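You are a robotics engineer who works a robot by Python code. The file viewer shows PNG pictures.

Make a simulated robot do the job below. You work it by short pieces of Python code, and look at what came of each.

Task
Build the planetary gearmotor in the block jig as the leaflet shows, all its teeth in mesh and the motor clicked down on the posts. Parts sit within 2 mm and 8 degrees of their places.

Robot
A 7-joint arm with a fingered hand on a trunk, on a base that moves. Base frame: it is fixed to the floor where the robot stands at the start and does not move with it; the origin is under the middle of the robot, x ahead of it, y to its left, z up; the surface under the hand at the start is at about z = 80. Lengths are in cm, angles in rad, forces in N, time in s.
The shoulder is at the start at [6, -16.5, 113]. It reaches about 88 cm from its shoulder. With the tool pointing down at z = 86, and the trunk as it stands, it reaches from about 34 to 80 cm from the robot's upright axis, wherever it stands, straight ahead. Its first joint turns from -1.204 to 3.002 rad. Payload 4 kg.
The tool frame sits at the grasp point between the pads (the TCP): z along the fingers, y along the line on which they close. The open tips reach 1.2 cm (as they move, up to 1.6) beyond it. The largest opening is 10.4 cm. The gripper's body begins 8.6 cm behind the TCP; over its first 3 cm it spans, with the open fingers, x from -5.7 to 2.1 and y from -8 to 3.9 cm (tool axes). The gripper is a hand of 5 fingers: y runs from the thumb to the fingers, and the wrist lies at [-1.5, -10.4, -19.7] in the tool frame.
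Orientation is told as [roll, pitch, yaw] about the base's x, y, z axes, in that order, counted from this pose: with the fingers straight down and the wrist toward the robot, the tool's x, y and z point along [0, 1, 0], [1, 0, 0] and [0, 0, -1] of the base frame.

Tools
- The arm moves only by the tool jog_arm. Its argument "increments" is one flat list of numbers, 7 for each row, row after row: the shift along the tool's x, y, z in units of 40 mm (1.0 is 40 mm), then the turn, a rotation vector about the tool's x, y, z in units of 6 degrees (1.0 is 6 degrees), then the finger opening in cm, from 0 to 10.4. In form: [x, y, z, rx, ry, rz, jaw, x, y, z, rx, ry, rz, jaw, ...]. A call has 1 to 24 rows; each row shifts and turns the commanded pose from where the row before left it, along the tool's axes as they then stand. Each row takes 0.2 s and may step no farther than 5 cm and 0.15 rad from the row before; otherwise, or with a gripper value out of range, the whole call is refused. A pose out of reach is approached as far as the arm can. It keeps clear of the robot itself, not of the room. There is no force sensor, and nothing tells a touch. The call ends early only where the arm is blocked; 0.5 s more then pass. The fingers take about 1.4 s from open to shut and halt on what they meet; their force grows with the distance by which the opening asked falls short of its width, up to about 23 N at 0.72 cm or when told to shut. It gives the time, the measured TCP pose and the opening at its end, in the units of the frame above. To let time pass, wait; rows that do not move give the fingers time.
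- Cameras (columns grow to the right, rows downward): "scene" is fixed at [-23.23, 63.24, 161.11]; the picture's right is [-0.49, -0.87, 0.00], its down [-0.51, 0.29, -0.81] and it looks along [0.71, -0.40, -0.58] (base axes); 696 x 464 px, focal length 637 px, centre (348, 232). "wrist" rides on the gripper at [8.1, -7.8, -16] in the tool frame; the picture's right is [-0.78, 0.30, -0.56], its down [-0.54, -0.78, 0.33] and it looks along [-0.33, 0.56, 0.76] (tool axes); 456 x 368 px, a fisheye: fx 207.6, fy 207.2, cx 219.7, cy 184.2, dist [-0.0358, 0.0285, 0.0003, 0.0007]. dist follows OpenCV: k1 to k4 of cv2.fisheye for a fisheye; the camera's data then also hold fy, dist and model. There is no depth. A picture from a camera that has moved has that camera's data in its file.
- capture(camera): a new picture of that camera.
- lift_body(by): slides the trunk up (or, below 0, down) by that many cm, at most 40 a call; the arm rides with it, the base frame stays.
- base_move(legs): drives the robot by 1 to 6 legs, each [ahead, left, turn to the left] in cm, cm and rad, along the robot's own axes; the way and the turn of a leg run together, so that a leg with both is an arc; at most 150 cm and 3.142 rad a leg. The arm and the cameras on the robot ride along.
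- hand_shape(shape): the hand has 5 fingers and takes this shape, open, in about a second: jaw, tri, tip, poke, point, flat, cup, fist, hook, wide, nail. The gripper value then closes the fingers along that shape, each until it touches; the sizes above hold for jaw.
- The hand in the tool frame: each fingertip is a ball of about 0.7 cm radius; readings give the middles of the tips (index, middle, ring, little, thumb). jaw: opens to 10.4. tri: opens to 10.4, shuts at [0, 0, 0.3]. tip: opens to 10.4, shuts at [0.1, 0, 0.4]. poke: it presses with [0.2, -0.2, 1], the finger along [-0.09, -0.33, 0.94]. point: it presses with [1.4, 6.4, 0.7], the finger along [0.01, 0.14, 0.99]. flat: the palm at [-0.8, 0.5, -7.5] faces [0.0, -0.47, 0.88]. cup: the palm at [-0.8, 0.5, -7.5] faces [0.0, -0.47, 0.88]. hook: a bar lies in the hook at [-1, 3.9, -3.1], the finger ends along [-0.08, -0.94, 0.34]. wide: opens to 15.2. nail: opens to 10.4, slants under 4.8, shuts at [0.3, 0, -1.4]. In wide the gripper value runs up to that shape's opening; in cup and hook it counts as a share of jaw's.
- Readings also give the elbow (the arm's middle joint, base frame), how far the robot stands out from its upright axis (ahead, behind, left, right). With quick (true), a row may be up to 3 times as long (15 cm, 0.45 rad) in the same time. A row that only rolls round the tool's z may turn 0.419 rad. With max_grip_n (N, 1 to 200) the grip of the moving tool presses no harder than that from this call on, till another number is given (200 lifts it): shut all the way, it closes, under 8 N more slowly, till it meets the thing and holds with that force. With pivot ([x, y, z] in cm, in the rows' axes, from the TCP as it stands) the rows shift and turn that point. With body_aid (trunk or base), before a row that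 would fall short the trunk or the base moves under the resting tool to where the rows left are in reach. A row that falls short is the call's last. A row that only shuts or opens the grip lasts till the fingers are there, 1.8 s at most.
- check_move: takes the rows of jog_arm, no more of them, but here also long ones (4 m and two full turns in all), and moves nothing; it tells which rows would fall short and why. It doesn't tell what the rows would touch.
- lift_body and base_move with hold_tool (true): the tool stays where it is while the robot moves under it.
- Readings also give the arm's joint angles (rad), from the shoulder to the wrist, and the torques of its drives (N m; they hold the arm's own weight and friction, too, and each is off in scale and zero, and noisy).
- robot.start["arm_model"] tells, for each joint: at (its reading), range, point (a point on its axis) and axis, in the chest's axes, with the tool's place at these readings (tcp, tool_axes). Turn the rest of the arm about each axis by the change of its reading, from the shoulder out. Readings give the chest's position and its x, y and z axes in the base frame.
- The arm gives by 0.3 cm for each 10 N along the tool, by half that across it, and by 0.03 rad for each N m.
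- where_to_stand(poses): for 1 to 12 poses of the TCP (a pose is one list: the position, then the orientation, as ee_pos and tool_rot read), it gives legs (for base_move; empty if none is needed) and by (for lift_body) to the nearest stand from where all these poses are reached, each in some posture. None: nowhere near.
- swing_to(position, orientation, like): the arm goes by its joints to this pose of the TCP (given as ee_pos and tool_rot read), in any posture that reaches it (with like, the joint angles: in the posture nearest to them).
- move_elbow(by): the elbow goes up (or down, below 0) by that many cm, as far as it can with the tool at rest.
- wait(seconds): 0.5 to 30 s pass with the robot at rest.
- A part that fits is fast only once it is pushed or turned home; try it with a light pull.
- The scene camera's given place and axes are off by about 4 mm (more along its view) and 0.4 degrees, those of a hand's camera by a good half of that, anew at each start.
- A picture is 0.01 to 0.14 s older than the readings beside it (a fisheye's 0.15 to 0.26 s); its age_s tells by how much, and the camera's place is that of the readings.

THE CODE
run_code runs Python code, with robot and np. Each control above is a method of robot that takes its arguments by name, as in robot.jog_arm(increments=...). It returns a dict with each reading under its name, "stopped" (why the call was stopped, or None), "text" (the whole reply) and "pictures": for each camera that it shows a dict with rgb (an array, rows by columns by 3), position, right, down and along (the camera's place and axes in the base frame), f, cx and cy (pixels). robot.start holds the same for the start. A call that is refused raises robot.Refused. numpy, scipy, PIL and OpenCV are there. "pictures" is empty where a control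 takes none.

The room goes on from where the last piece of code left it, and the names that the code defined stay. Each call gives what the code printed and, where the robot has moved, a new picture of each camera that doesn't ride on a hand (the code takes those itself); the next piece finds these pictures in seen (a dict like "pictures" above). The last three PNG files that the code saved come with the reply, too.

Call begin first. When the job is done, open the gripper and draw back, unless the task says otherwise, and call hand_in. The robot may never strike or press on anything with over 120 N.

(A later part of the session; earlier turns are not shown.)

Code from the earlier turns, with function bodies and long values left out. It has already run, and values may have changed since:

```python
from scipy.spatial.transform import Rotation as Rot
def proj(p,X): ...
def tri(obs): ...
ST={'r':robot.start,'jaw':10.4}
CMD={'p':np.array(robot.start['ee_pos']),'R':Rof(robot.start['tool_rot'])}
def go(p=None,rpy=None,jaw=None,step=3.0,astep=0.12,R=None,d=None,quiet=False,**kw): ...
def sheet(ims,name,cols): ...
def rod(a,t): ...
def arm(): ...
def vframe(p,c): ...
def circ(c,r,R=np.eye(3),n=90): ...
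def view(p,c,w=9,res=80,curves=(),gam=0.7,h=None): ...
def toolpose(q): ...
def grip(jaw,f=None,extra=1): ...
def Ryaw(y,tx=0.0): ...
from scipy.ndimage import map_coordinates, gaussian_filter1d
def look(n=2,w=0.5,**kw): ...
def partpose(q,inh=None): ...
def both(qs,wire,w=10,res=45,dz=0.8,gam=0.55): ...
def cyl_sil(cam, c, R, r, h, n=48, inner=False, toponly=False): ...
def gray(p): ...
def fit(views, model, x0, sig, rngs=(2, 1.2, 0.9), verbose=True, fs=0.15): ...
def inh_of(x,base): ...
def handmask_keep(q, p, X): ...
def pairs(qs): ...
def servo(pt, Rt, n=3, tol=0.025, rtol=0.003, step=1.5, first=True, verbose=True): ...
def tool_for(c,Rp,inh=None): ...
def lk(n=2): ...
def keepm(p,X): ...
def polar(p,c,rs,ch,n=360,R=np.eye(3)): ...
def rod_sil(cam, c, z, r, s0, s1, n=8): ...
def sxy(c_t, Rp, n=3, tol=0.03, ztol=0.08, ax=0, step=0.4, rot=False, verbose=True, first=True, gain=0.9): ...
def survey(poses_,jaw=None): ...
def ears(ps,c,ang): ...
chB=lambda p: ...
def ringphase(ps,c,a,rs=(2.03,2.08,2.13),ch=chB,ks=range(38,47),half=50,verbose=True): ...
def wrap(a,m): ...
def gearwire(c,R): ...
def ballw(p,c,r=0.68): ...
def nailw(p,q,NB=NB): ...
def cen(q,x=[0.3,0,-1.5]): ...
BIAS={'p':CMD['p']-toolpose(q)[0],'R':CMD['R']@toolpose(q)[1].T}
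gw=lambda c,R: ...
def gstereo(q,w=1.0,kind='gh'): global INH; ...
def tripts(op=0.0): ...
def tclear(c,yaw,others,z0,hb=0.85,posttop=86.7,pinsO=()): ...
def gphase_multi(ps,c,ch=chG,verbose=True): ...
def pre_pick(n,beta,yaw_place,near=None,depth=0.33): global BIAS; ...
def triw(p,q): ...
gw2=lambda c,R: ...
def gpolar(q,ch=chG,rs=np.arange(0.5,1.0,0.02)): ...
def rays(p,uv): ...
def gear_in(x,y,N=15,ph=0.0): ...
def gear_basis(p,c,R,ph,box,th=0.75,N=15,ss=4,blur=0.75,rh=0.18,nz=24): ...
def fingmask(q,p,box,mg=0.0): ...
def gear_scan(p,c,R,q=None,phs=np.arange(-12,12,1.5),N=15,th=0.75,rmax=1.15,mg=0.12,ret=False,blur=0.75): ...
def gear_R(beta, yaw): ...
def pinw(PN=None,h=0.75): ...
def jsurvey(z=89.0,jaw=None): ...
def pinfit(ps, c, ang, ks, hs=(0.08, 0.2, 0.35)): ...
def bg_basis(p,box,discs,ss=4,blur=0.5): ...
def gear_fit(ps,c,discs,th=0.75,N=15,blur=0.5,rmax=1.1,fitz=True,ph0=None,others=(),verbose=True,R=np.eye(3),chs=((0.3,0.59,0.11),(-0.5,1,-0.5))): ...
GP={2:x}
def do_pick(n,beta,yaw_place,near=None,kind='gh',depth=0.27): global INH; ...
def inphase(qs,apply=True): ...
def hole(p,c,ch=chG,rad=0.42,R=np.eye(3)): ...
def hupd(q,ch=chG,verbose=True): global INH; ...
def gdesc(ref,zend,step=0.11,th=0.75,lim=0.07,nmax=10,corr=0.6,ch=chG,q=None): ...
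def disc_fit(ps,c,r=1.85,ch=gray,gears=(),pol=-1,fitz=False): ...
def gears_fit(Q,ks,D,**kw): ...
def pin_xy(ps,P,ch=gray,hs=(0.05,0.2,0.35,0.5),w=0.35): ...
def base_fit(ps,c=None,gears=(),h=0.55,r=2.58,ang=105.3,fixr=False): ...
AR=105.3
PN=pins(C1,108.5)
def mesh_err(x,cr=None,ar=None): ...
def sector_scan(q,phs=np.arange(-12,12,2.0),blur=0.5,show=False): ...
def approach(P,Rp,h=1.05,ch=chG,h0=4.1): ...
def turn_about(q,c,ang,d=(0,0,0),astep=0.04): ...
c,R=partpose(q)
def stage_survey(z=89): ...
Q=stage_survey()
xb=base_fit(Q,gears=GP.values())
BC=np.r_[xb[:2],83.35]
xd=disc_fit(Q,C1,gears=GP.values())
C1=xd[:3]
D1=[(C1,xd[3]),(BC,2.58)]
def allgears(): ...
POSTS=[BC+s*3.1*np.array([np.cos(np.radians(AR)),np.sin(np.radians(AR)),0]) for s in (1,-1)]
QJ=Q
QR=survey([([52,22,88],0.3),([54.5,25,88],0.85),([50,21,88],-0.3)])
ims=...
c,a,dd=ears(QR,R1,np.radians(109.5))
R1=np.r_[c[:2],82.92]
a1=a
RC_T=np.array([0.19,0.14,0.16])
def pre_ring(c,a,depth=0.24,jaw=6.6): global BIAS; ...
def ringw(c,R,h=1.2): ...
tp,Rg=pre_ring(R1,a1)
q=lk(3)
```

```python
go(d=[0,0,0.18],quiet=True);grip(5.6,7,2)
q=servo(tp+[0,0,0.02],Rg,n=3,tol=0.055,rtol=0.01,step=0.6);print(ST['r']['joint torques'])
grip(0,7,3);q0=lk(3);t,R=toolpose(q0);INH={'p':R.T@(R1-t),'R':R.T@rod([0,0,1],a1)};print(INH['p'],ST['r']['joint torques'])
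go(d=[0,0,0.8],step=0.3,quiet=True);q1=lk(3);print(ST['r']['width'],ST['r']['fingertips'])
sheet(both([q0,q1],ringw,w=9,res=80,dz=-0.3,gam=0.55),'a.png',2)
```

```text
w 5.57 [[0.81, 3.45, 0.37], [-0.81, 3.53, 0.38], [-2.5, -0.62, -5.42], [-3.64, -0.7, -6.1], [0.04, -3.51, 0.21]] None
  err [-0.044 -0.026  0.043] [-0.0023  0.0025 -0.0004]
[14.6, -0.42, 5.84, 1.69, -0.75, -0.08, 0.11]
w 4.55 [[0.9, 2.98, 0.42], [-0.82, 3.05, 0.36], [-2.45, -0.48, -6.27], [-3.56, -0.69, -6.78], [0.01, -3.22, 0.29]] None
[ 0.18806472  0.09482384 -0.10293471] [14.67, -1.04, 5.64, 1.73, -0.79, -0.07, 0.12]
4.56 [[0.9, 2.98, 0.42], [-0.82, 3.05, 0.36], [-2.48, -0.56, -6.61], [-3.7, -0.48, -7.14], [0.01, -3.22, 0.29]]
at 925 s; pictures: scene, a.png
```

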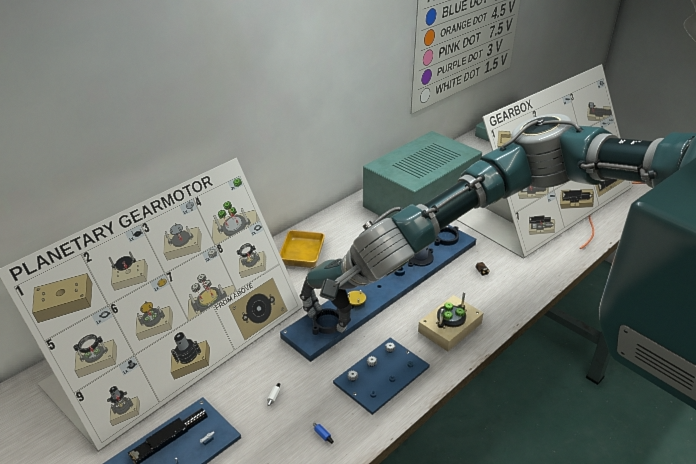

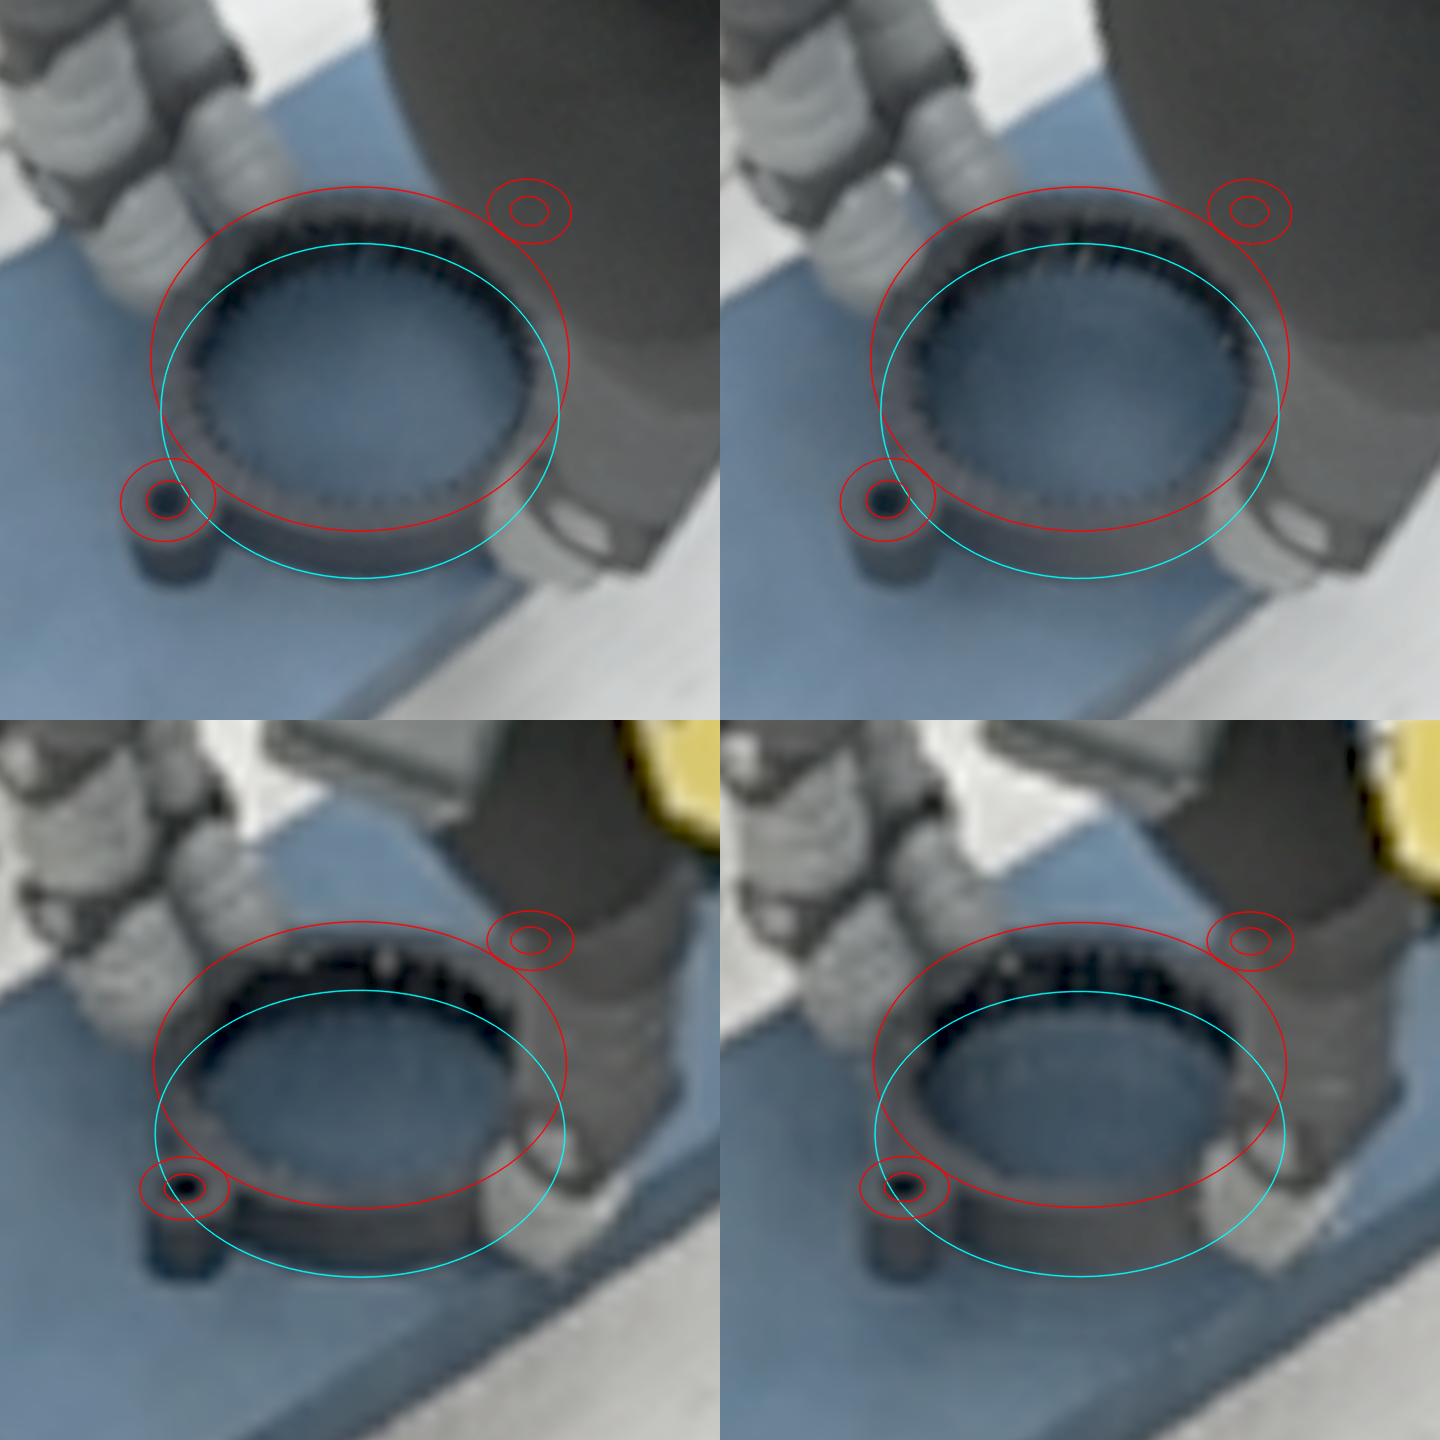

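```python
go(d=[0,0,4],step=1.0,quiet=True);go([47,15,88.5],step=2,quiet=True)
Q=[]
for pp,yw in (([46.5,12,88.5],0.85),):
    go(pp,R=Ryaw(yw),step=2,astep=0.08,quiet=True);Q.append(lk(4))
go([44,0,89.5],step=2,quiet=True)
for pp,yw in (([43,-3,87],0.85),([43,-3,87],0.3)):
    go(pp,R=Ryaw(yw),step=2,astep=0.08,quiet=True);Q.append(lk(4))
RD=dict(r=2.52,h=1.2,re=0.5,ri=2.03)
def ring_model(p,c,R,D=None,inner=True,pol=1):
    D=D or RD;q=p['W'];cam=p['position'];o=[]
    X,T,N=cyl_sil(cam,c,R,D['r'],D['h'],n=90);a=np.degrees(np.arctan2(N@R[:,1],N@R[:,0]))
    keep=(np.abs(wrap(a,180))>22)&handmask_keep(q,p,X)&(keepm(p,X)|True)
    uv=proj(p,X);sc=np.linalg.norm(proj(p,c+0.1*vframe(p,c)[1])-proj(p,c))/0.1
    for s in (1,-1):
        for h in (0,0.6,1.2): keep&=np.linalg.norm(uv-proj(p,c+s*3.1*R[:,0]-h*R[:,2]),axis=1)>sc*0.75
    o.append((X,T,N,pol,gray,14,keep))
    for s in (1,-1):
        ce=c+s*3.1*R[:,0];X,T,N=cyl_sil(cam,ce,R,D['re'],D['h'],n=24);keep=((N@R[:,0])*s>0.05)&handmask_keep(q,p,X);o.append((X,T,N,pol,gray,14,keep))
        X,T,N=rod_sil(cam,ce,R[:,2],D['re'],-1.1,-0.1,n=5);keep=((N@R[:,0])*s>0.3)&handmask_keep(q,p,X);o.append((X,T,N,pol,gray,14,keep))
    if inner:
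        t=np.arange(60)*2*np.pi/60;N=np.c_[np.cos(t),np.sin(t),0*t]@R.T;T=np.c_[-np.sin(t),np.cos(t),0*t]@R.T;X=c+D['ri']*N;far=((cam-X)*N).sum(1);X=X-D['h']*(far<0)[:,None]*R[:,2]
        dv=(cam-c)/np.linalg.norm(cam-c);keep=(np.abs(N@dv)>0.25)&handmask_keep(q,p,X);o.append((X,T,N,-pol,gray,14,keep))
    return o
I0=dict(INH)
def m(x,p): return ring_model(p,*partpose(p['W'],inh_of(x,I0)),D=dict(r=x[6],h=x[7],re=x[8],ri=x[9]))
x=fit(pairs(Q[1:]),m,[0]*6+[2.52,1.2,0.5,2.03],[.15,.15,.1,.03,.03,.03,.05,.08,.05,.05]);INH=inh_of(x,I0);RD=dict(r=x[6],h=x[7],re=x[8],ri=x[9])
def ringw(c,R):
    h=RD['h'];return [circ(c,RD['r'],R),(circ(c-h*R[:,2],RD['r'],R),(0,255,255))]+[circ(c+s*3.1*R[:,0],0.25,R,30) for s in (1,-1)]+[circ(c+s*3.1*R[:,0],RD['re'],R,30) for s in (1,-1)]+[(circ(c+s*3.1*R[:,0]-h*R[:,2],RD['re'],R,30),(0,255,255)) for s in (1,-1)]
sheet(both(Q,ringw,w=9,res=70,dz=-0.3,gam=0.55),'a.png',3);print(ST['r']['width'])
```

```text
fit n 376 med 0.155 x [-0.01, -0.03, 0.143, -0.022, 0.002, 0.004, 2.605, 1.02, 0.574, 2.132] sd [0.009, 0.006, 0.015, 0.004, 0.004, 0.003, 0.007, 0.02, 0.009, 0.01]
4.56
at 936 s; pictures: scene, a.png
```

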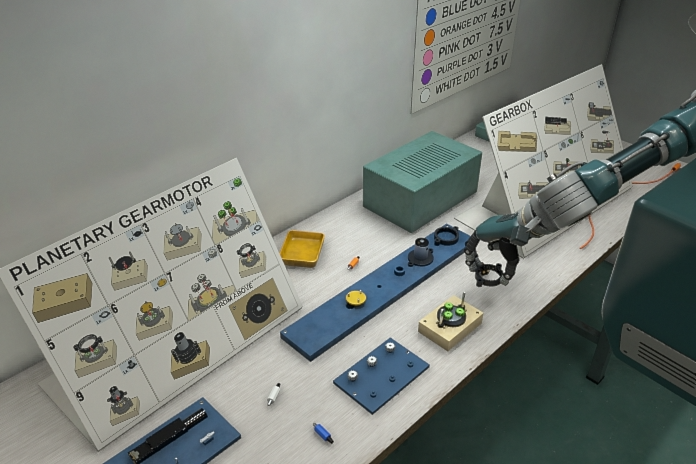

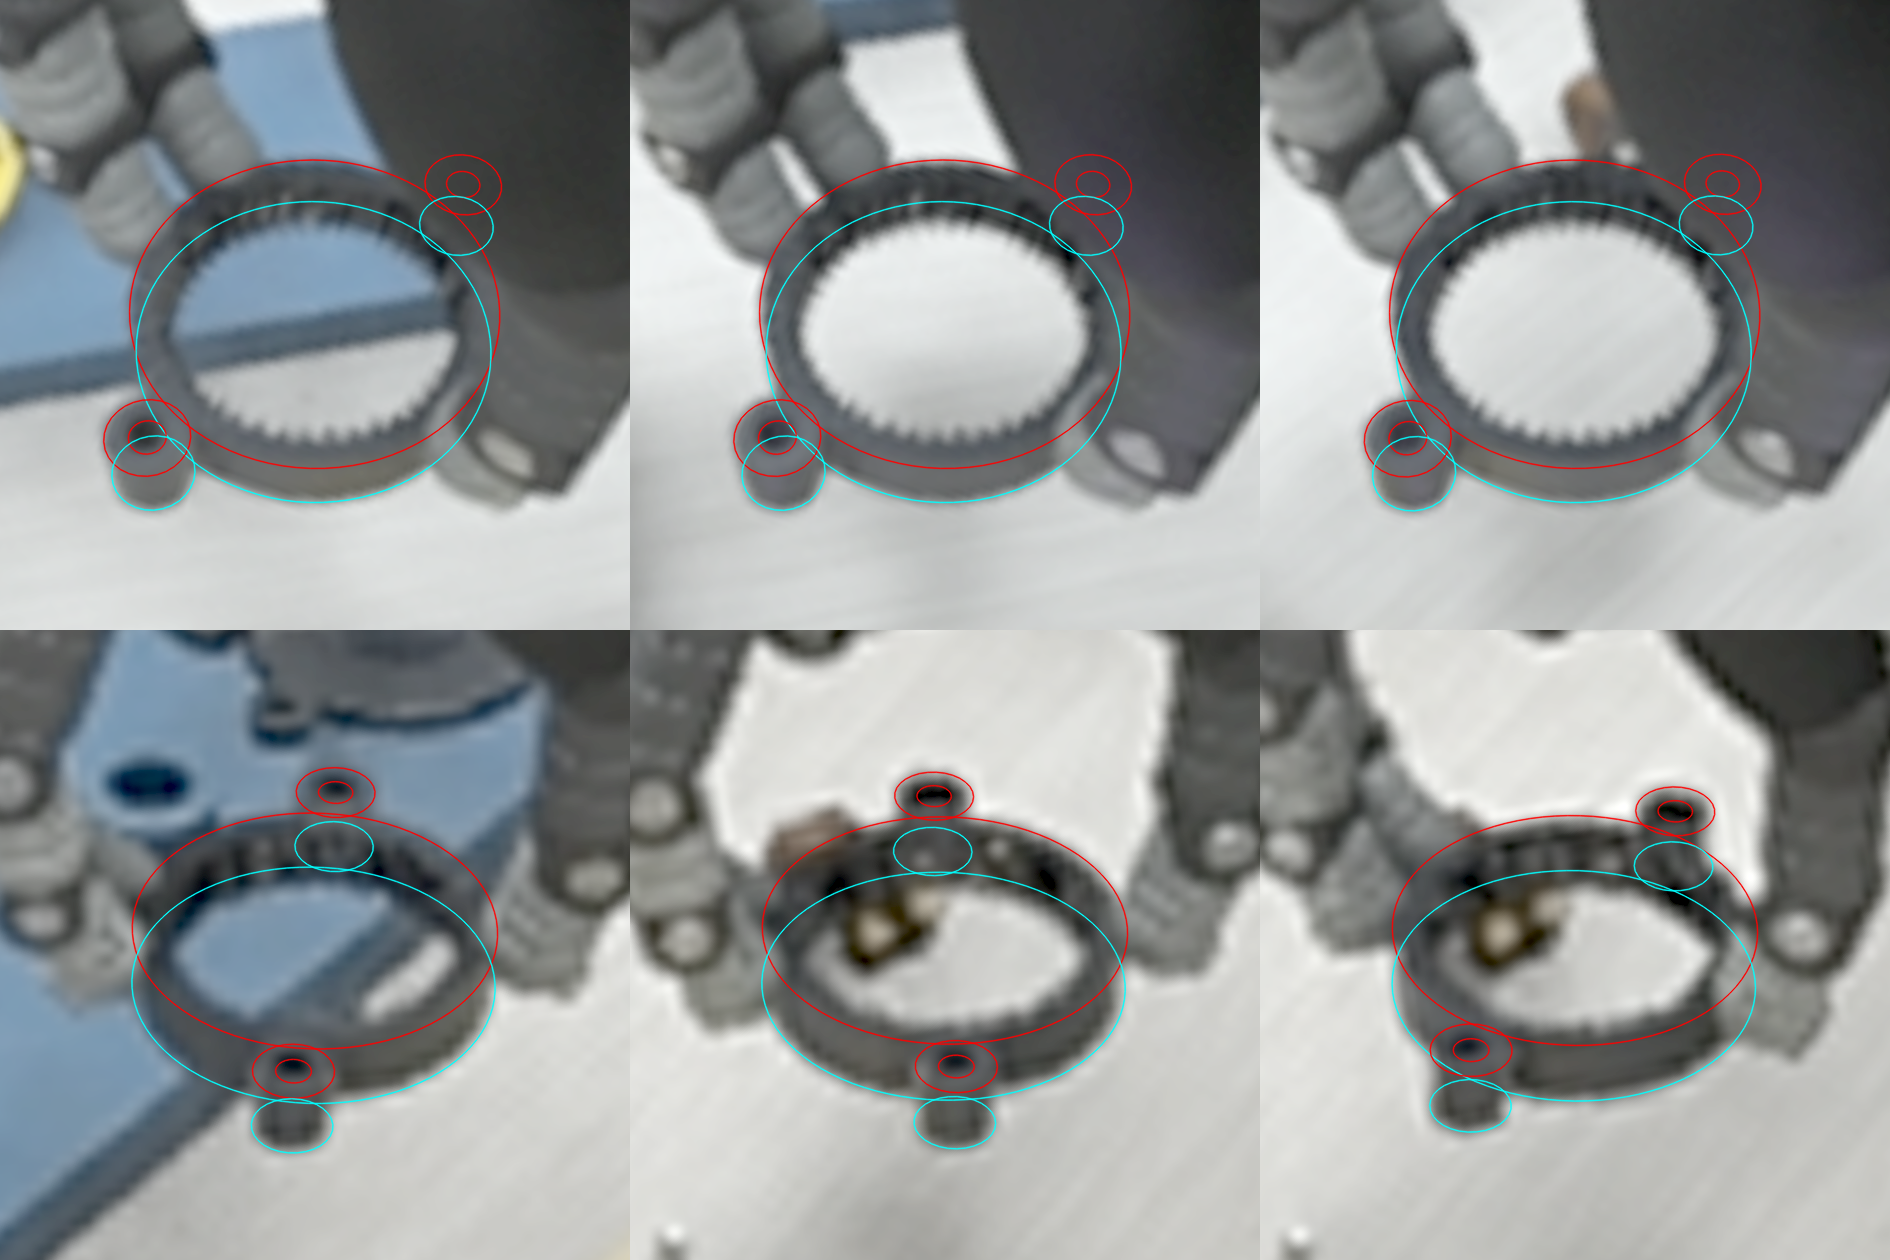

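```python
INH=dict(I0)
x=fit(pairs(Q[1:]),m,[0]*6+[2.55,1.2,0.53,2.1],[.15,.15,.1,.03,.03,.03,.05,.003,.05,.05]);INH=inh_of(x,I0);RD=dict(r=x[6],h=x[7],re=x[8],ri=x[9]);print(INH['p'])
for q in Q:
    c,R=partpose(q)
    for nm,p,ss in (('w',q,(1,)),('s',q['S'],(1,-1))):
        print(nm,[((hole(p,c+s*3.1*R[:,0],gray,0.45,R)[0]-c-s*3.1*R[:,0])@R).round(3)[:2].tolist() for s in ss],end=' ')
    print()
for q in Q[1:]:
    c,R=partpose(q);t=np.arange(1440)*2*np.pi/1440;d=(q['position']-c)@R;az=np.arctan2(d[1],d[0])
    vn=polar(q,c,(2.05,2.1),gray,1440,R)[0];vf=polar(q,c-1.2*R[:,2],(2.05,2.1),gray,1440,R)[0]
    wn=(np.cos(t-az)>0.55)*1.;wf=(np.cos(t-az)<-0.6)*1.
    vn=vn-gaussian_filter1d(vn,25,mode='wrap');vf=vf-gaussian_filter1d(vf,25,mode='wrap')
    for nm,v,w in (('near',vn,wn),('far',vf,wf)):
        F={k:-(w*v*np.exp(1j*k*t)).sum()/w.sum()*2 for k in range(38,48)};print(nm,{k:round(abs(f),1) for k,f in F.items()},'tooth at',round(np.degrees(np.angle(F[42]))/42,2))
```

```text
fit n 373 med 0.186 x [0.036, -0.023, 0.021, -0.017, 0.009, 0.003, 2.545, 1.199, 0.515, 2.193] sd [0.01, 0.006, 0.01, 0.004, 0.004, 0.003, 0.006, 0.003, 0.008, 0.008]
[ 0.22427175  0.0714466  -0.08162951]
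w [[-0.005, 0.004]] s [[-0.033, -0.009], [-0.044, 0.019]] 
w [[0.004, -0.005]] s [[0.003, -0.017], [-0.065, 0.136]] 
w [[-0.003, -0.006]] s [[0.044, -0.007], [-0.02, -0.107]] 
near {38: np.float64(0.9), 39: np.float64(1.1), 40: np.float64(1.9), 41: np.float64(3.8), 42: np.float64(6.5), 43: np.float64(8.8), 44: np.float64(9.5), 45: np.float64(8.0), 46: np.float64(5.1), 47: np.float64(2.9)} tooth at 1.12
far {38: np.float64(1.2), 39: np.float64(1.7), 40: np.float64(1.7), 41: np.float64(3.7), 42: np.float64(6.6), 43: np.float64(8.4), 44: np.float64(8.0), 45: np.float64(5.4), 46: np.float64(1.9), 47: np.float64(1.4)} tooth at -1.58
near {38: np.float64(1.0), 39: np.float64(1.3), 40: np.float64(2.4), 41: np.float64(4.8), 42: np.float64(7.9), 43: np.float64(10.5), 44: np.float64(11.0), 45: np.float64(9.1), 46: np.float64(5.6), 47: np.float64(2.9)} tooth at 1.02
far {38: np.float64(1.2), 39: np.float64(1.8), 40: np.float64(1.8), 41: np.float64(3.5), 42: np.float64(6.2), 43: np.float64(7.9), 44: np.float64(7.3), 45: np.float64(4.7), 46: np.float64(1.4), 47: np.float64(1.8)} tooth at -1.59
at 936 s; pictures: none, as the robot has not moved
```

```python
x=np.array([0.017,-0.04,0.02,-0.009,0.005,0.006]);INH=inh_of(x,I0);print(INH['p'],(INH['p']+3.1*INH['R'][:,0]).round(3));RD['ri']=2.18
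def base_fit2(ps,gears=(),zt=83.35,h=0.63):
    def model(x,p):
        c=np.r_[x[:2],zt];R=rod([0,0,1],x[2]);cam=p['position']
        X,T,N=cyl_sil(cam,c,R,x[3],h,n=72);keep=keepm(p,X);a=np.degrees(np.arctan2(N@R[:,1],N@R[:,0]));keep&=np.abs(wrap(a,180))>22
        uv=proj(p,X);sc=np.linalg.norm(proj(p,c+0.1*vframe(p,c)[1])-proj(p,c))/0.1
        for g in gears: keep&=np.linalg.norm(uv-proj(p,g[:3]-[0,0,0.2]),axis=1)>sc*1.1
        o=[(X,T,N,1,gray,6,keep)]
        for s in (1,-1):
            ce=c+s*3.1*R[:,0];X,T,N=cyl_sil(cam,ce,R,x[4],h,n=36);keep=((N@R[:,0])*s>-0.2)&keepm(p,X);uv=proj(p,X)
            for z in np.arange(0.5,3.4,0.3): keep&=np.linalg.norm(uv-proj(p,ce+[0,0,z]),axis=1)>sc*0.36
            o.append((X,T,N,1,gray,10,keep))
        return o
    return fit(ps,model,np.r_[BC[:2],np.radians(AR),2.58,0.52],[.2,.2,.05,0.03,0.05])
xb=base_fit2(QJ,GP.values());print(np.degrees(xb[2]))
def bright(p,X,r=0.25):
    t=np.linspace(-r,r,21);a,ex,ey=vframe(p,X);xx,yy=np.meshgrid(t,t);P=X+xx[...,None]*ex+yy[...,None]*ey;uv=proj(p,P.reshape(-1,3));v=map_coordinates(chB(p),[uv[:,1],uv[:,0]],order=3);w=(v-0.5*(v.max()+np.median(v))).clip(0);return (p,*(uv*w[:,None]).sum(0)/w.sum())
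T=[tri([bright(p,np.r_[P[:2],86.65]) for p in QJ])[0] for P in POSTS];print(np.round(T,3),((T[0]+T[1])/2).round(3),np.degrees(np.arctan2(*(T[0]-T[1])[1::-1])),np.linalg.norm(T[0]-T[1]))
```

```text
[ 0.20506472  0.05482384 -0.08293471] [ 3.305  0.075 -0.094]
fit n 289 med 0.097 x [40.167, 7.464, 1.851, 2.581, 0.563] sd [0.003, 0.003, 0.002, 0.002, 0.003]
106.03556454981661
[[39.307 10.457 86.61 ]
 [41.025  4.463 86.578]] [40.166  7.46  86.594] 105.99142825331019 6.23621447732082
at 936 s; pictures: none, as the robot has not moved
```

```python
AR=106.0;BC=np.array([40.167,7.462,83.35]);POSTS=[BC+s*3.1*np.array([np.cos(np.radians(AR)),np.sin(np.radians(AR)),0]) for s in (1,-1)]
Rp=rod([0,0,1],np.radians(AR));PTOP=BC*[1,1,0]+[0,0,86.6]
pt,Rt=tool_for(PTOP+[0,0,1.2+1.6],Rp)
go([43,-2,90],R=Rt,step=1.5,astep=0.08,quiet=True);q=look(2);t,R=toolpose(q);go(pt+CMD['p']-t,step=1.5,quiet=True)
q=sxy(PTOP+[0,0,1.2],Rp,n=1,tol=0.05,ax=1.2,rot=True)
def earchk(q):
    c,R=partpose(q);e=c+3.1*R[:,0];h,a,s=hole(q,e,gray,0.45,R);return ((h-e)@R)[:2].round(3)
q=sxy(PTOP+[0,0,0.4],Rp,n=3,tol=0.035,ax=1.2,rot=True);q=lk(4);print(earchk(q));arm()
def postw(): return [(np.array([np.r_[P[:2],83.4],np.r_[P[:2],86.6]]),(255,255,0)) for P in POSTS]
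sheet([view(p,PTOP,10,80,ringw(*partpose(q))+postw(),gam=0.55) for p in (q,q['S'])],'a.png',2)
```

```text
err [-0.131 -0.119 -0.468] [ 0.    -0.003  0.004]
  err [ 0.043 -0.053 -0.042] [-0.    -0.003  0.004]
  err [ 0.025 -0.036 -0.812] [-0.001 -0.004  0.004]
  err [ 0.052  0.06  -0.021] [ 0.004  0.004 -0.004]
  err [ 0.064 -0.053  0.04 ] [ 0.003  0.004 -0.005]
  err [-0.065  0.039 -0.021] [ 0.003  0.004 -0.005]
[-0.076 -0.067]
q [1.292, 0.712, -1.813, 2.306, 0.475, -1.452, 1.662] elbow [37.71, -27.55, 113.85] wrist [ 30.3   3.2 108.1] clear leaflet/wall [27.5 51.1]
at 946 s; pictures: scene, a.png
```

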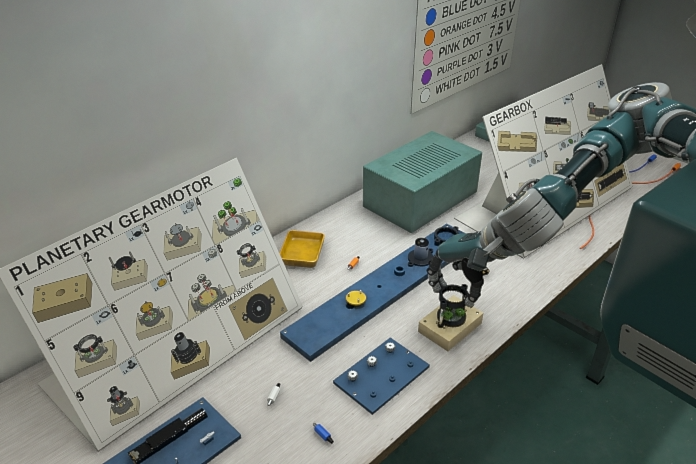

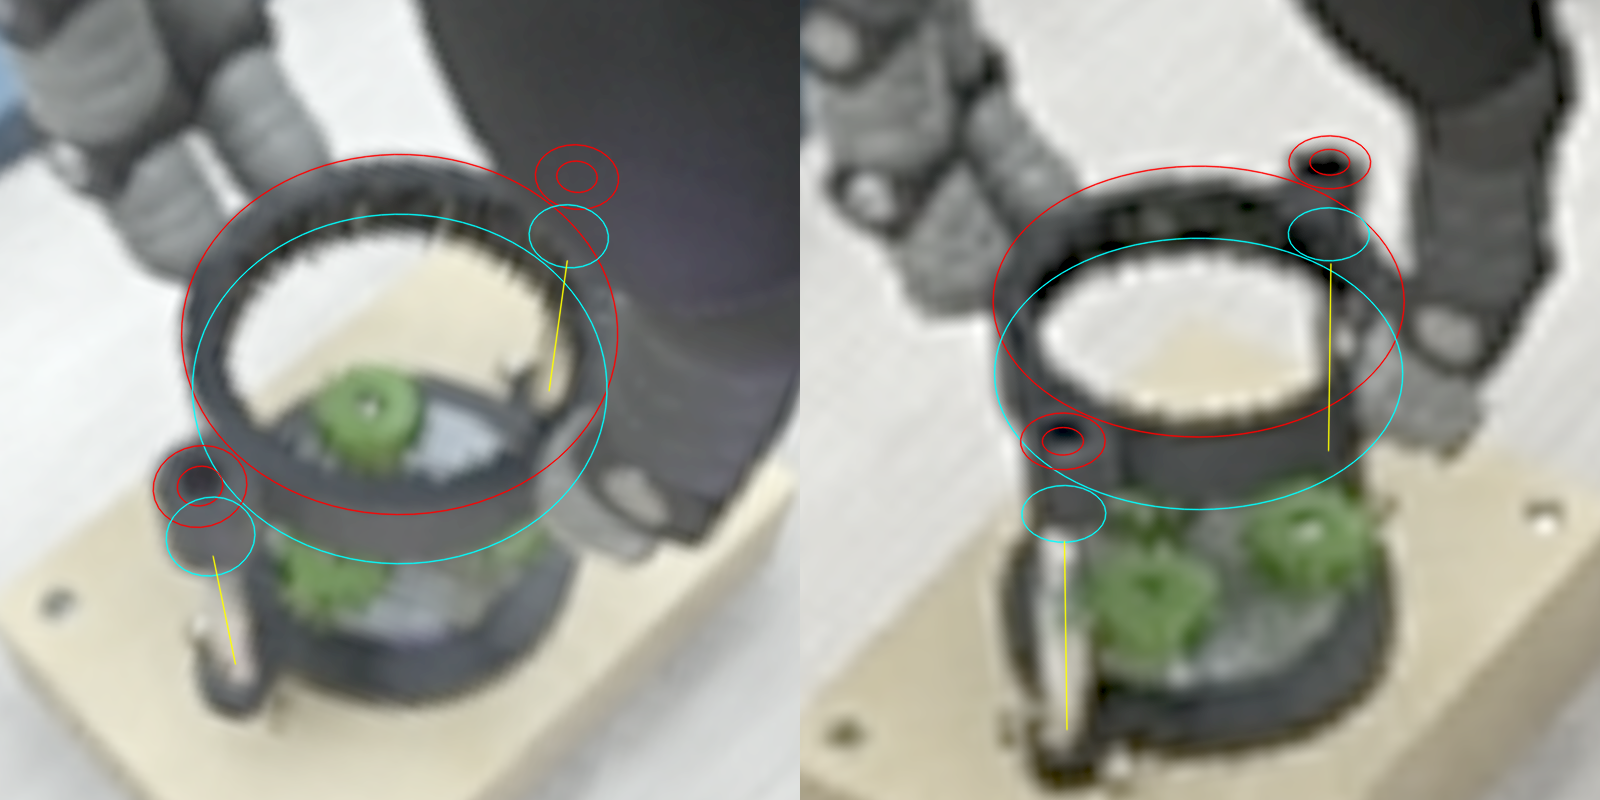

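```python
def ring_refit(qs,sig=(.1,.1,.06,.04,.06,.03),holes=True,verbose=True):
    # silhouettes plus the ear holes
    global INH
    I0=dict(INH);views=pairs(qs)
    def mm(x,p):
        c,R=partpose(p['W'],inh_of(x,I0));o=ring_model(p,c,R)
        if holes:
            for s in ((1,) if p is p['W'] else (1,-1)):
                X,T,N=cyl_sil(p['position'],c+s*3.1*R[:,0],R,0.24,0,n=12,toponly=True);o.append((X,T,N,1,gray,3,handmask_keep(p['W'],p,X)))
        return o
    x=fit(views,mm,np.zeros(6),sig,verbose=verbose);INH=inh_of(x,I0);c,R=partpose(qs[-1])
    print('  ears rel. posts',[(c+s*3.1*R[:,0]-1.2*R[:,2]-np.r_[P[:2],86.6]).round(3).tolist() for s,P in zip((1,-1),POSTS)],'tilt',R[:2,2].round(3),'ang',np.degrees(np.arctan2(R[1,0],R[0,0])).round(2),'earchk',earchk(qs[-1]))
    return c,R
ring_refit([q]);ring_refit([q])
sheet([view(p,PTOP,10,80,ringw(*partpose(q))+postw(),gam=0.55) for p in (q,q['S'])],'a.png',2);print(ST['r']['fingertips'])
```

```text
fit n 184 med 0.202 x [-0.017, 0.003, -0.012, -0.008, 0.034, -0.006] sd [0.01, 0.013, 0.018, 0.005, 0.004, 0.004]
  ears rel. posts [[0.03, -0.01, 0.526], [0.091, 0.011, 0.34]] tilt [-0.002 -0.032] ang 106.6 earchk [-0.024 -0.034]
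fit n 183 med 0.204 x [0.002, 0.001, -0.0, -0.002, 0.002, -0.002] sd [0.01, 0.013, 0.018, 0.005, 0.004, 0.004]
  ears rel. posts [[0.026, -0.006, 0.532], [0.098, 0.018, 0.334]] tilt [-0.003 -0.034] ang 106.7 earchk [-0.024 -0.035]
[[0.9, 2.98, 0.42], [-0.79, 2.95, 0.45], [-2.48, -0.56, -6.61], [-3.7, -0.48, -7.14], [-0.12, -3.12, 0.37]]
at 946 s; pictures: a.png
```

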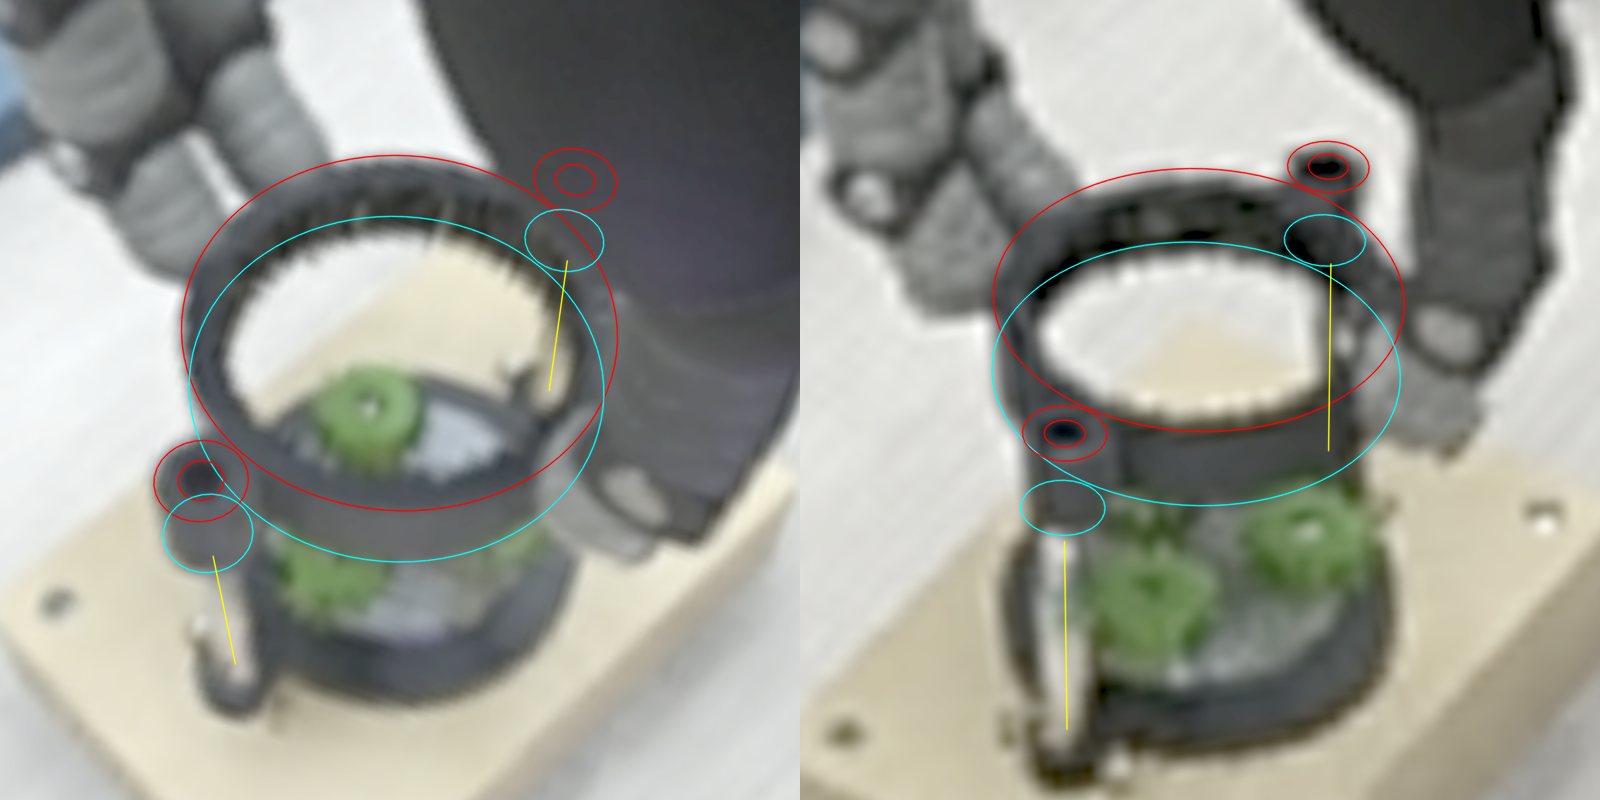

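```python
def level_to(q,Rp,tip_to,ax):
    t,Rt=toolpose(q);c,R=partpose(q);tip=c-ax*R[:,2];dR=Rp@R.T;go(d=np.array(tip_to)+dR@(t-tip)-t,R=dR@CMD['R'],step=0.5,quiet=True)
level_to(q,Rp,PTOP+[0,0,0.35],1.2)
q=lk(4);ring_refit([q])
q=sxy(PTOP+[0,0,0.25],Rp,n=3,tol=0.03,ax=1.2,gain=0.7);q=lk(4);ring_refit([q]);print(ST['r']['joint torques'])
sheet([view(p,PTOP,10,80,ringw(*partpose(q))+postw(),gam=0.55) for p in (q,q['S'])],'a.png',2)
```

```text
fit n 174 med 0.187 x [0.045, 0.007, 0.006, 0.004, -0.004, 0.026] sd [0.01, 0.014, 0.019, 0.005, 0.004, 0.004]
  ears rel. posts [[-0.005, 0.07, 0.315], [-0.142, 0.033, 0.331]] tilt [-0.003  0.002] ang 104.69 earchk [-0.015 -0.029]
  err [ 0.068 -0.065 -0.076] [0.002 0.003 0.023]
  err [ 0.042 -0.048 -0.051] [0.003 0.002 0.023]
  err [-0.002  0.001  0.022] [0.003 0.002 0.023]
fit n 171 med 0.19 x [-0.011, -0.001, -0.027, -0.005, -0.033, -0.01] sd [0.012, 0.013, 0.019, 0.005, 0.004, 0.004]
  ears rel. posts [[0.061, -0.036, 0.147], [-0.013, -0.052, 0.375]] tilt [-0.017  0.034] ang 105.3 earchk [-0.03   0.002]
[11.08, 1.45, 4.6, 2.62, -0.88, -0.2, 0.07]
at 950 s; pictures: scene, a.png
```

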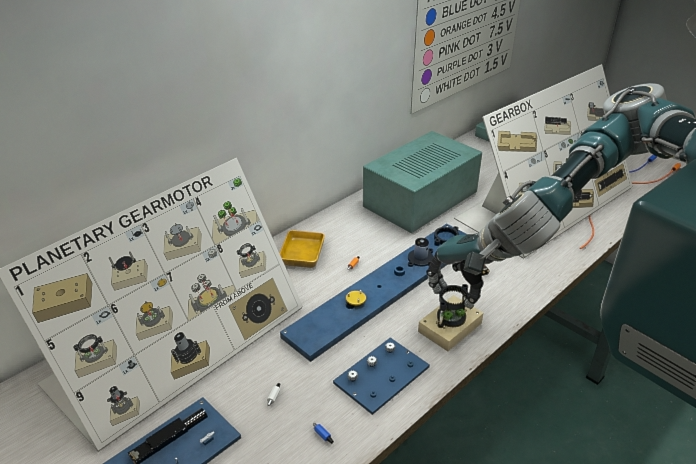

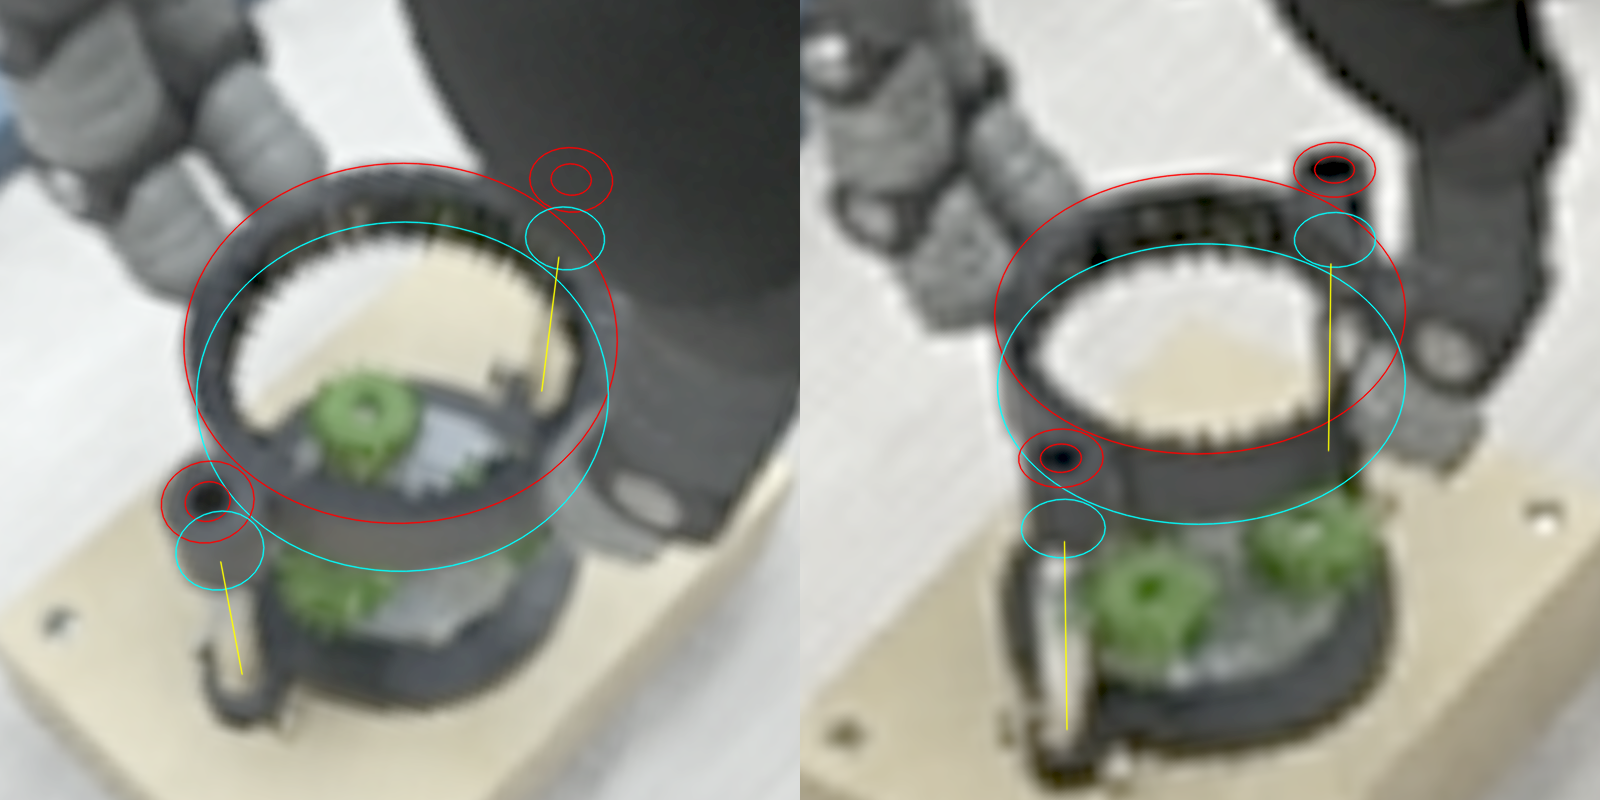

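```python
def rdesc(q,zend,step=0.15,nmax=8,lev=0.5,corr=0.6,ang=None,tgt=None,lim=0.15):
    cz0=CMD['p'][2]-toolpose(q)[0][2];L=[];Rp=rod([0,0,1],np.radians(AR if ang is None else ang));tgt=BC if tgt is None else tgt
    for i in range(nmax):
        c,R=partpose(q);tip=c-1.2*R[:,2]
        if tip[2]<zend+0.04: break
        rv=Rot.from_matrix(Rp@R.T).as_rotvec()*lev;to=np.r_[tip[:2]+corr*(tgt[:2]-tip[:2]),max(zend,tip[2]-step)]
        level_to(q,Rot.from_rotvec(rv).as_matrix()@R,to,1.2);q=lk(2);L.append(q);ring_refit([q],verbose=False)
        cz=CMD['p'][2]-toolpose(q)[0][2];print('     z',round(partpose(q)[0][2]-1.2,2),'inh',INH['p'].round(2),'cmdz',round(cz,2),ST['r']['joint torques'])
        if cz<cz0-lim or np.abs(partpose(q)[1][:2,2]).max()>0.09: print('STOP');break
    return q
q=rdesc(q,86.0,step=0.14,nmax=7)
sheet([view(p,PTOP,10,80,ringw(*partpose(q))+postw(),gam=0.55) for p in (q,q['S'])],'a.png',2)
```

```text
ears rel. posts [[0.035, -0.029, 0.018], [-0.031, -0.047, 0.102]] tilt [-0.001  0.014] ang 105.37 earchk [-0.004 -0.027]
     z 86.66 inh [ 0.24  0.04 -0.16] cmdz 0.68 [11.41, 1.93, 4.66, 2.63, -0.82, -0.19, 0.12]
  ears rel. posts [[-0.003, -0.048, -0.092], [-0.042, -0.059, -0.013]] tilt [0.008 0.015] ang 105.63 earchk [-0.014 -0.015]
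     z 86.55 inh [ 0.25  0.04 -0.18] cmdz 0.67 [10.36, 1.61, 4.74, 2.89, -0.82, -0.14, 0.13]
  ears rel. posts [[0.052, 0.007, -0.306], [0.058, 0.012, -0.12]] tilt [-0.004  0.03 ] ang 106.07 earchk [-0.002  0.006]
     z 86.39 inh [ 0.25  0.05 -0.16] cmdz 0.67 [10.99, 1.5, 4.71, 2.5, -0.84, -0.25, 0.14]
  ears rel. posts [[0.041, -0.054, -0.333], [0.016, -0.061, -0.295]] tilt [0.01  0.009] ang 105.76 earchk [-0.044  0.013]
     z 86.29 inh [ 0.25  0.03 -0.18] cmdz 0.66 [10.66, 1.36, 4.68, 2.68, -0.89, -0.13, 0.13]
  ears rel. posts [[0.007, -0.007, -0.481], [0.043, 0.003, -0.476]] tilt [-0.007 -0.001] ang 106.35 earchk [-0.027  0.012]
     z 86.12 inh [ 0.24  0.05 -0.15] cmdz 0.65 [10.35, 2.2, 4.61, 2.79, -0.8, -0.11, 0.08]
  ears rel. posts [[0.042, -0.037, -0.534], [0.033, -0.039, -0.518]] tilt [-0.004  0.001] ang 105.92 earchk [-0.022  0.005]
     z 86.07 inh [ 0.24  0.04 -0.16] cmdz 0.58 [10.63, 2.06, 4.76, 2.78, -0.8, -0.2, 0.11]
  ears rel. posts [[0.011, 0.077, -0.684], [0.026, 0.081, -0.694]] tilt [-0.001 -0.002] ang 106.15 earchk [-0.07  0.01]
     z 85.91 inh [ 0.23  0.06 -0.14] cmdz 0.66 [10.86, 2.0, 4.72, 2.76, -0.81, -0.1, 0.13]
at 957 s; pictures: scene, a.png
```

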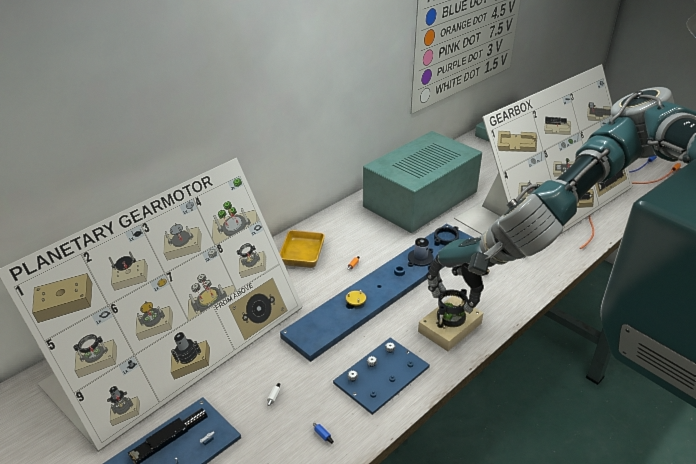

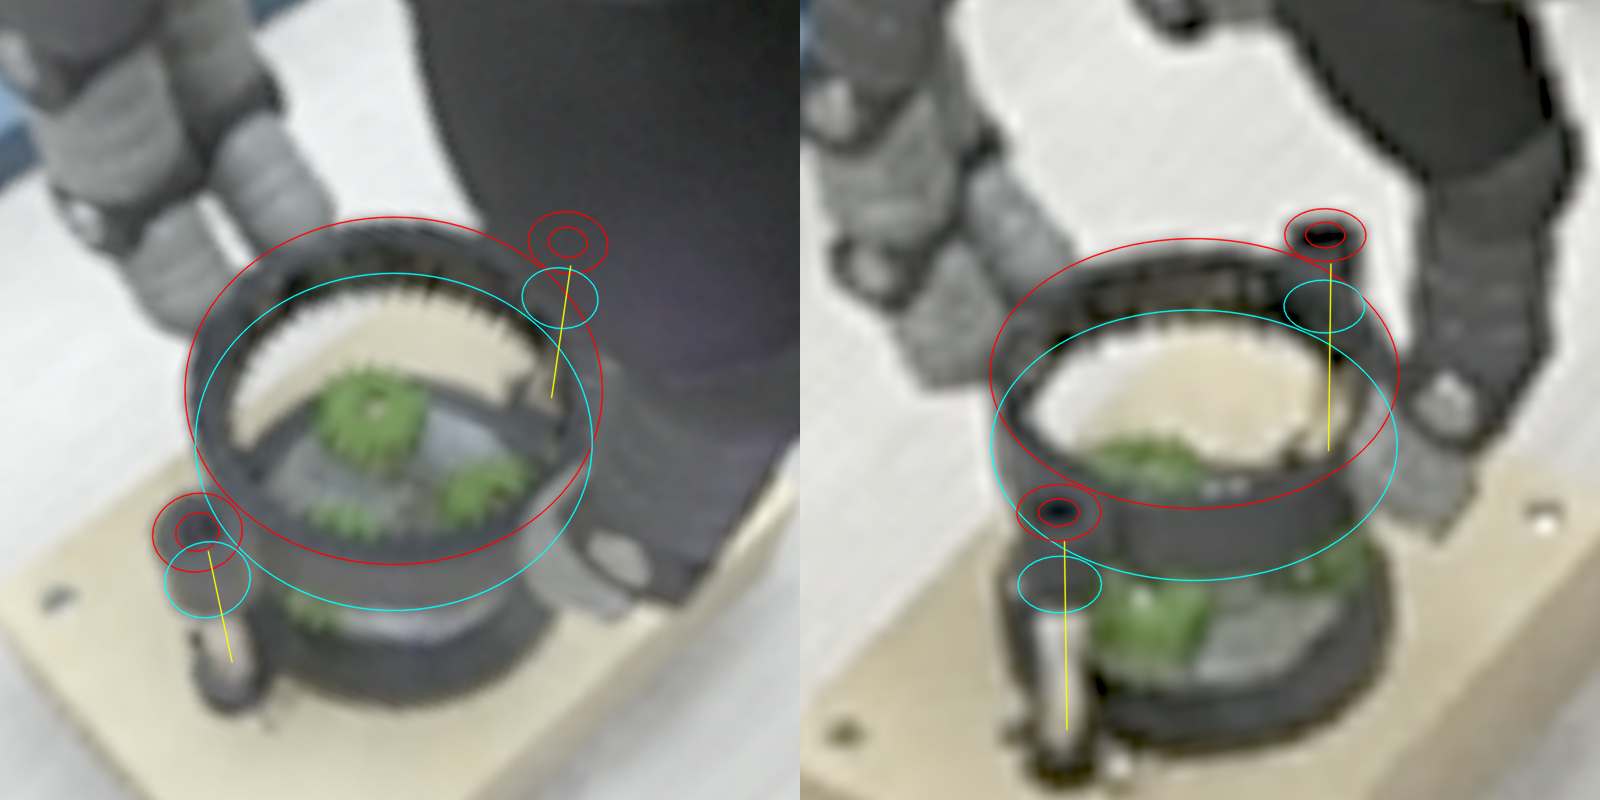

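```python
q=rdesc(q,84.55,step=0.35,nmax=5)
print('fine')
q=rdesc(q,84.0,step=0.1,nmax=6,lim=0.13)
sheet([view(p,BC+[0,0,1.3],9,90,ringw(*partpose(q)),gam=0.55) for p in (q,q['S'])],'a.png',2)
```

```text
ears rel. posts [[0.012, 0.067, -0.969], [0.004, 0.065, -1.049]] tilt [ 0.012 -0.01 ] ang 105.93 earchk [0.06  0.168]
     z 85.59 inh [ 0.22  0.06 -0.15] cmdz 0.63 [11.01, 1.46, 4.63, 2.9, -0.82, -0.15, 0.12]
  ears rel. posts [[0.027, -0.064, -1.453], [-0.007, -0.073, -1.382]] tilt [-0.005  0.011] ang 105.68 earchk [-0.027 -0.06 ]
     z 85.18 inh [ 0.21  0.09 -0.12] cmdz 0.66 [11.11, 1.5, 4.74, 2.58, -0.81, -0.12, 0.1]
  ears rel. posts [[-0.018, -0.022, -1.789], [-0.019, -0.021, -1.668]] tilt [-0.    0.02] ang 105.99 earchk [-0.081 -0.217]
     z 84.87 inh [ 0.24  0.08 -0.13] cmdz 0.64 [10.63, 1.94, 4.7, 2.99, -0.87, -0.2, 0.14]
  ears rel. posts [[0.037, -0.014, -2.173], [-0.006, -0.026, -2.153]] tilt [-0.001  0.003] ang 105.58 earchk [0.118 0.063]
     z 84.44 inh [ 0.2   0.13 -0.1 ] cmdz 0.72 [10.38, 1.52, 4.61, 3.11, -0.75, -0.12, 0.13]
fine
  ears rel. posts [[0.066, -0.006, -2.241], [0.031, -0.016, -2.169]] tilt [-0.002  0.012] ang 105.66 earchk [0.117 0.085]
     z 84.39 inh [ 0.21  0.14 -0.07] cmdz 0.63 [9.86, 1.9, 4.25, 2.94, -0.64, -0.22, 0.13]
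  ears rel. posts [[0.083, -0.024, -2.345], [0.072, -0.024, -2.175]] tilt [-0.004  0.028] ang 105.9 earchk [-0.01 -0.04]
     z 84.34 inh [ 0.17  0.2  -0.07] cmdz 0.58 [9.5, 1.67, 3.34, 3.06, -0.36, -0.07, 0.12]
STOP
at 964 s; pictures: scene, a.png
```

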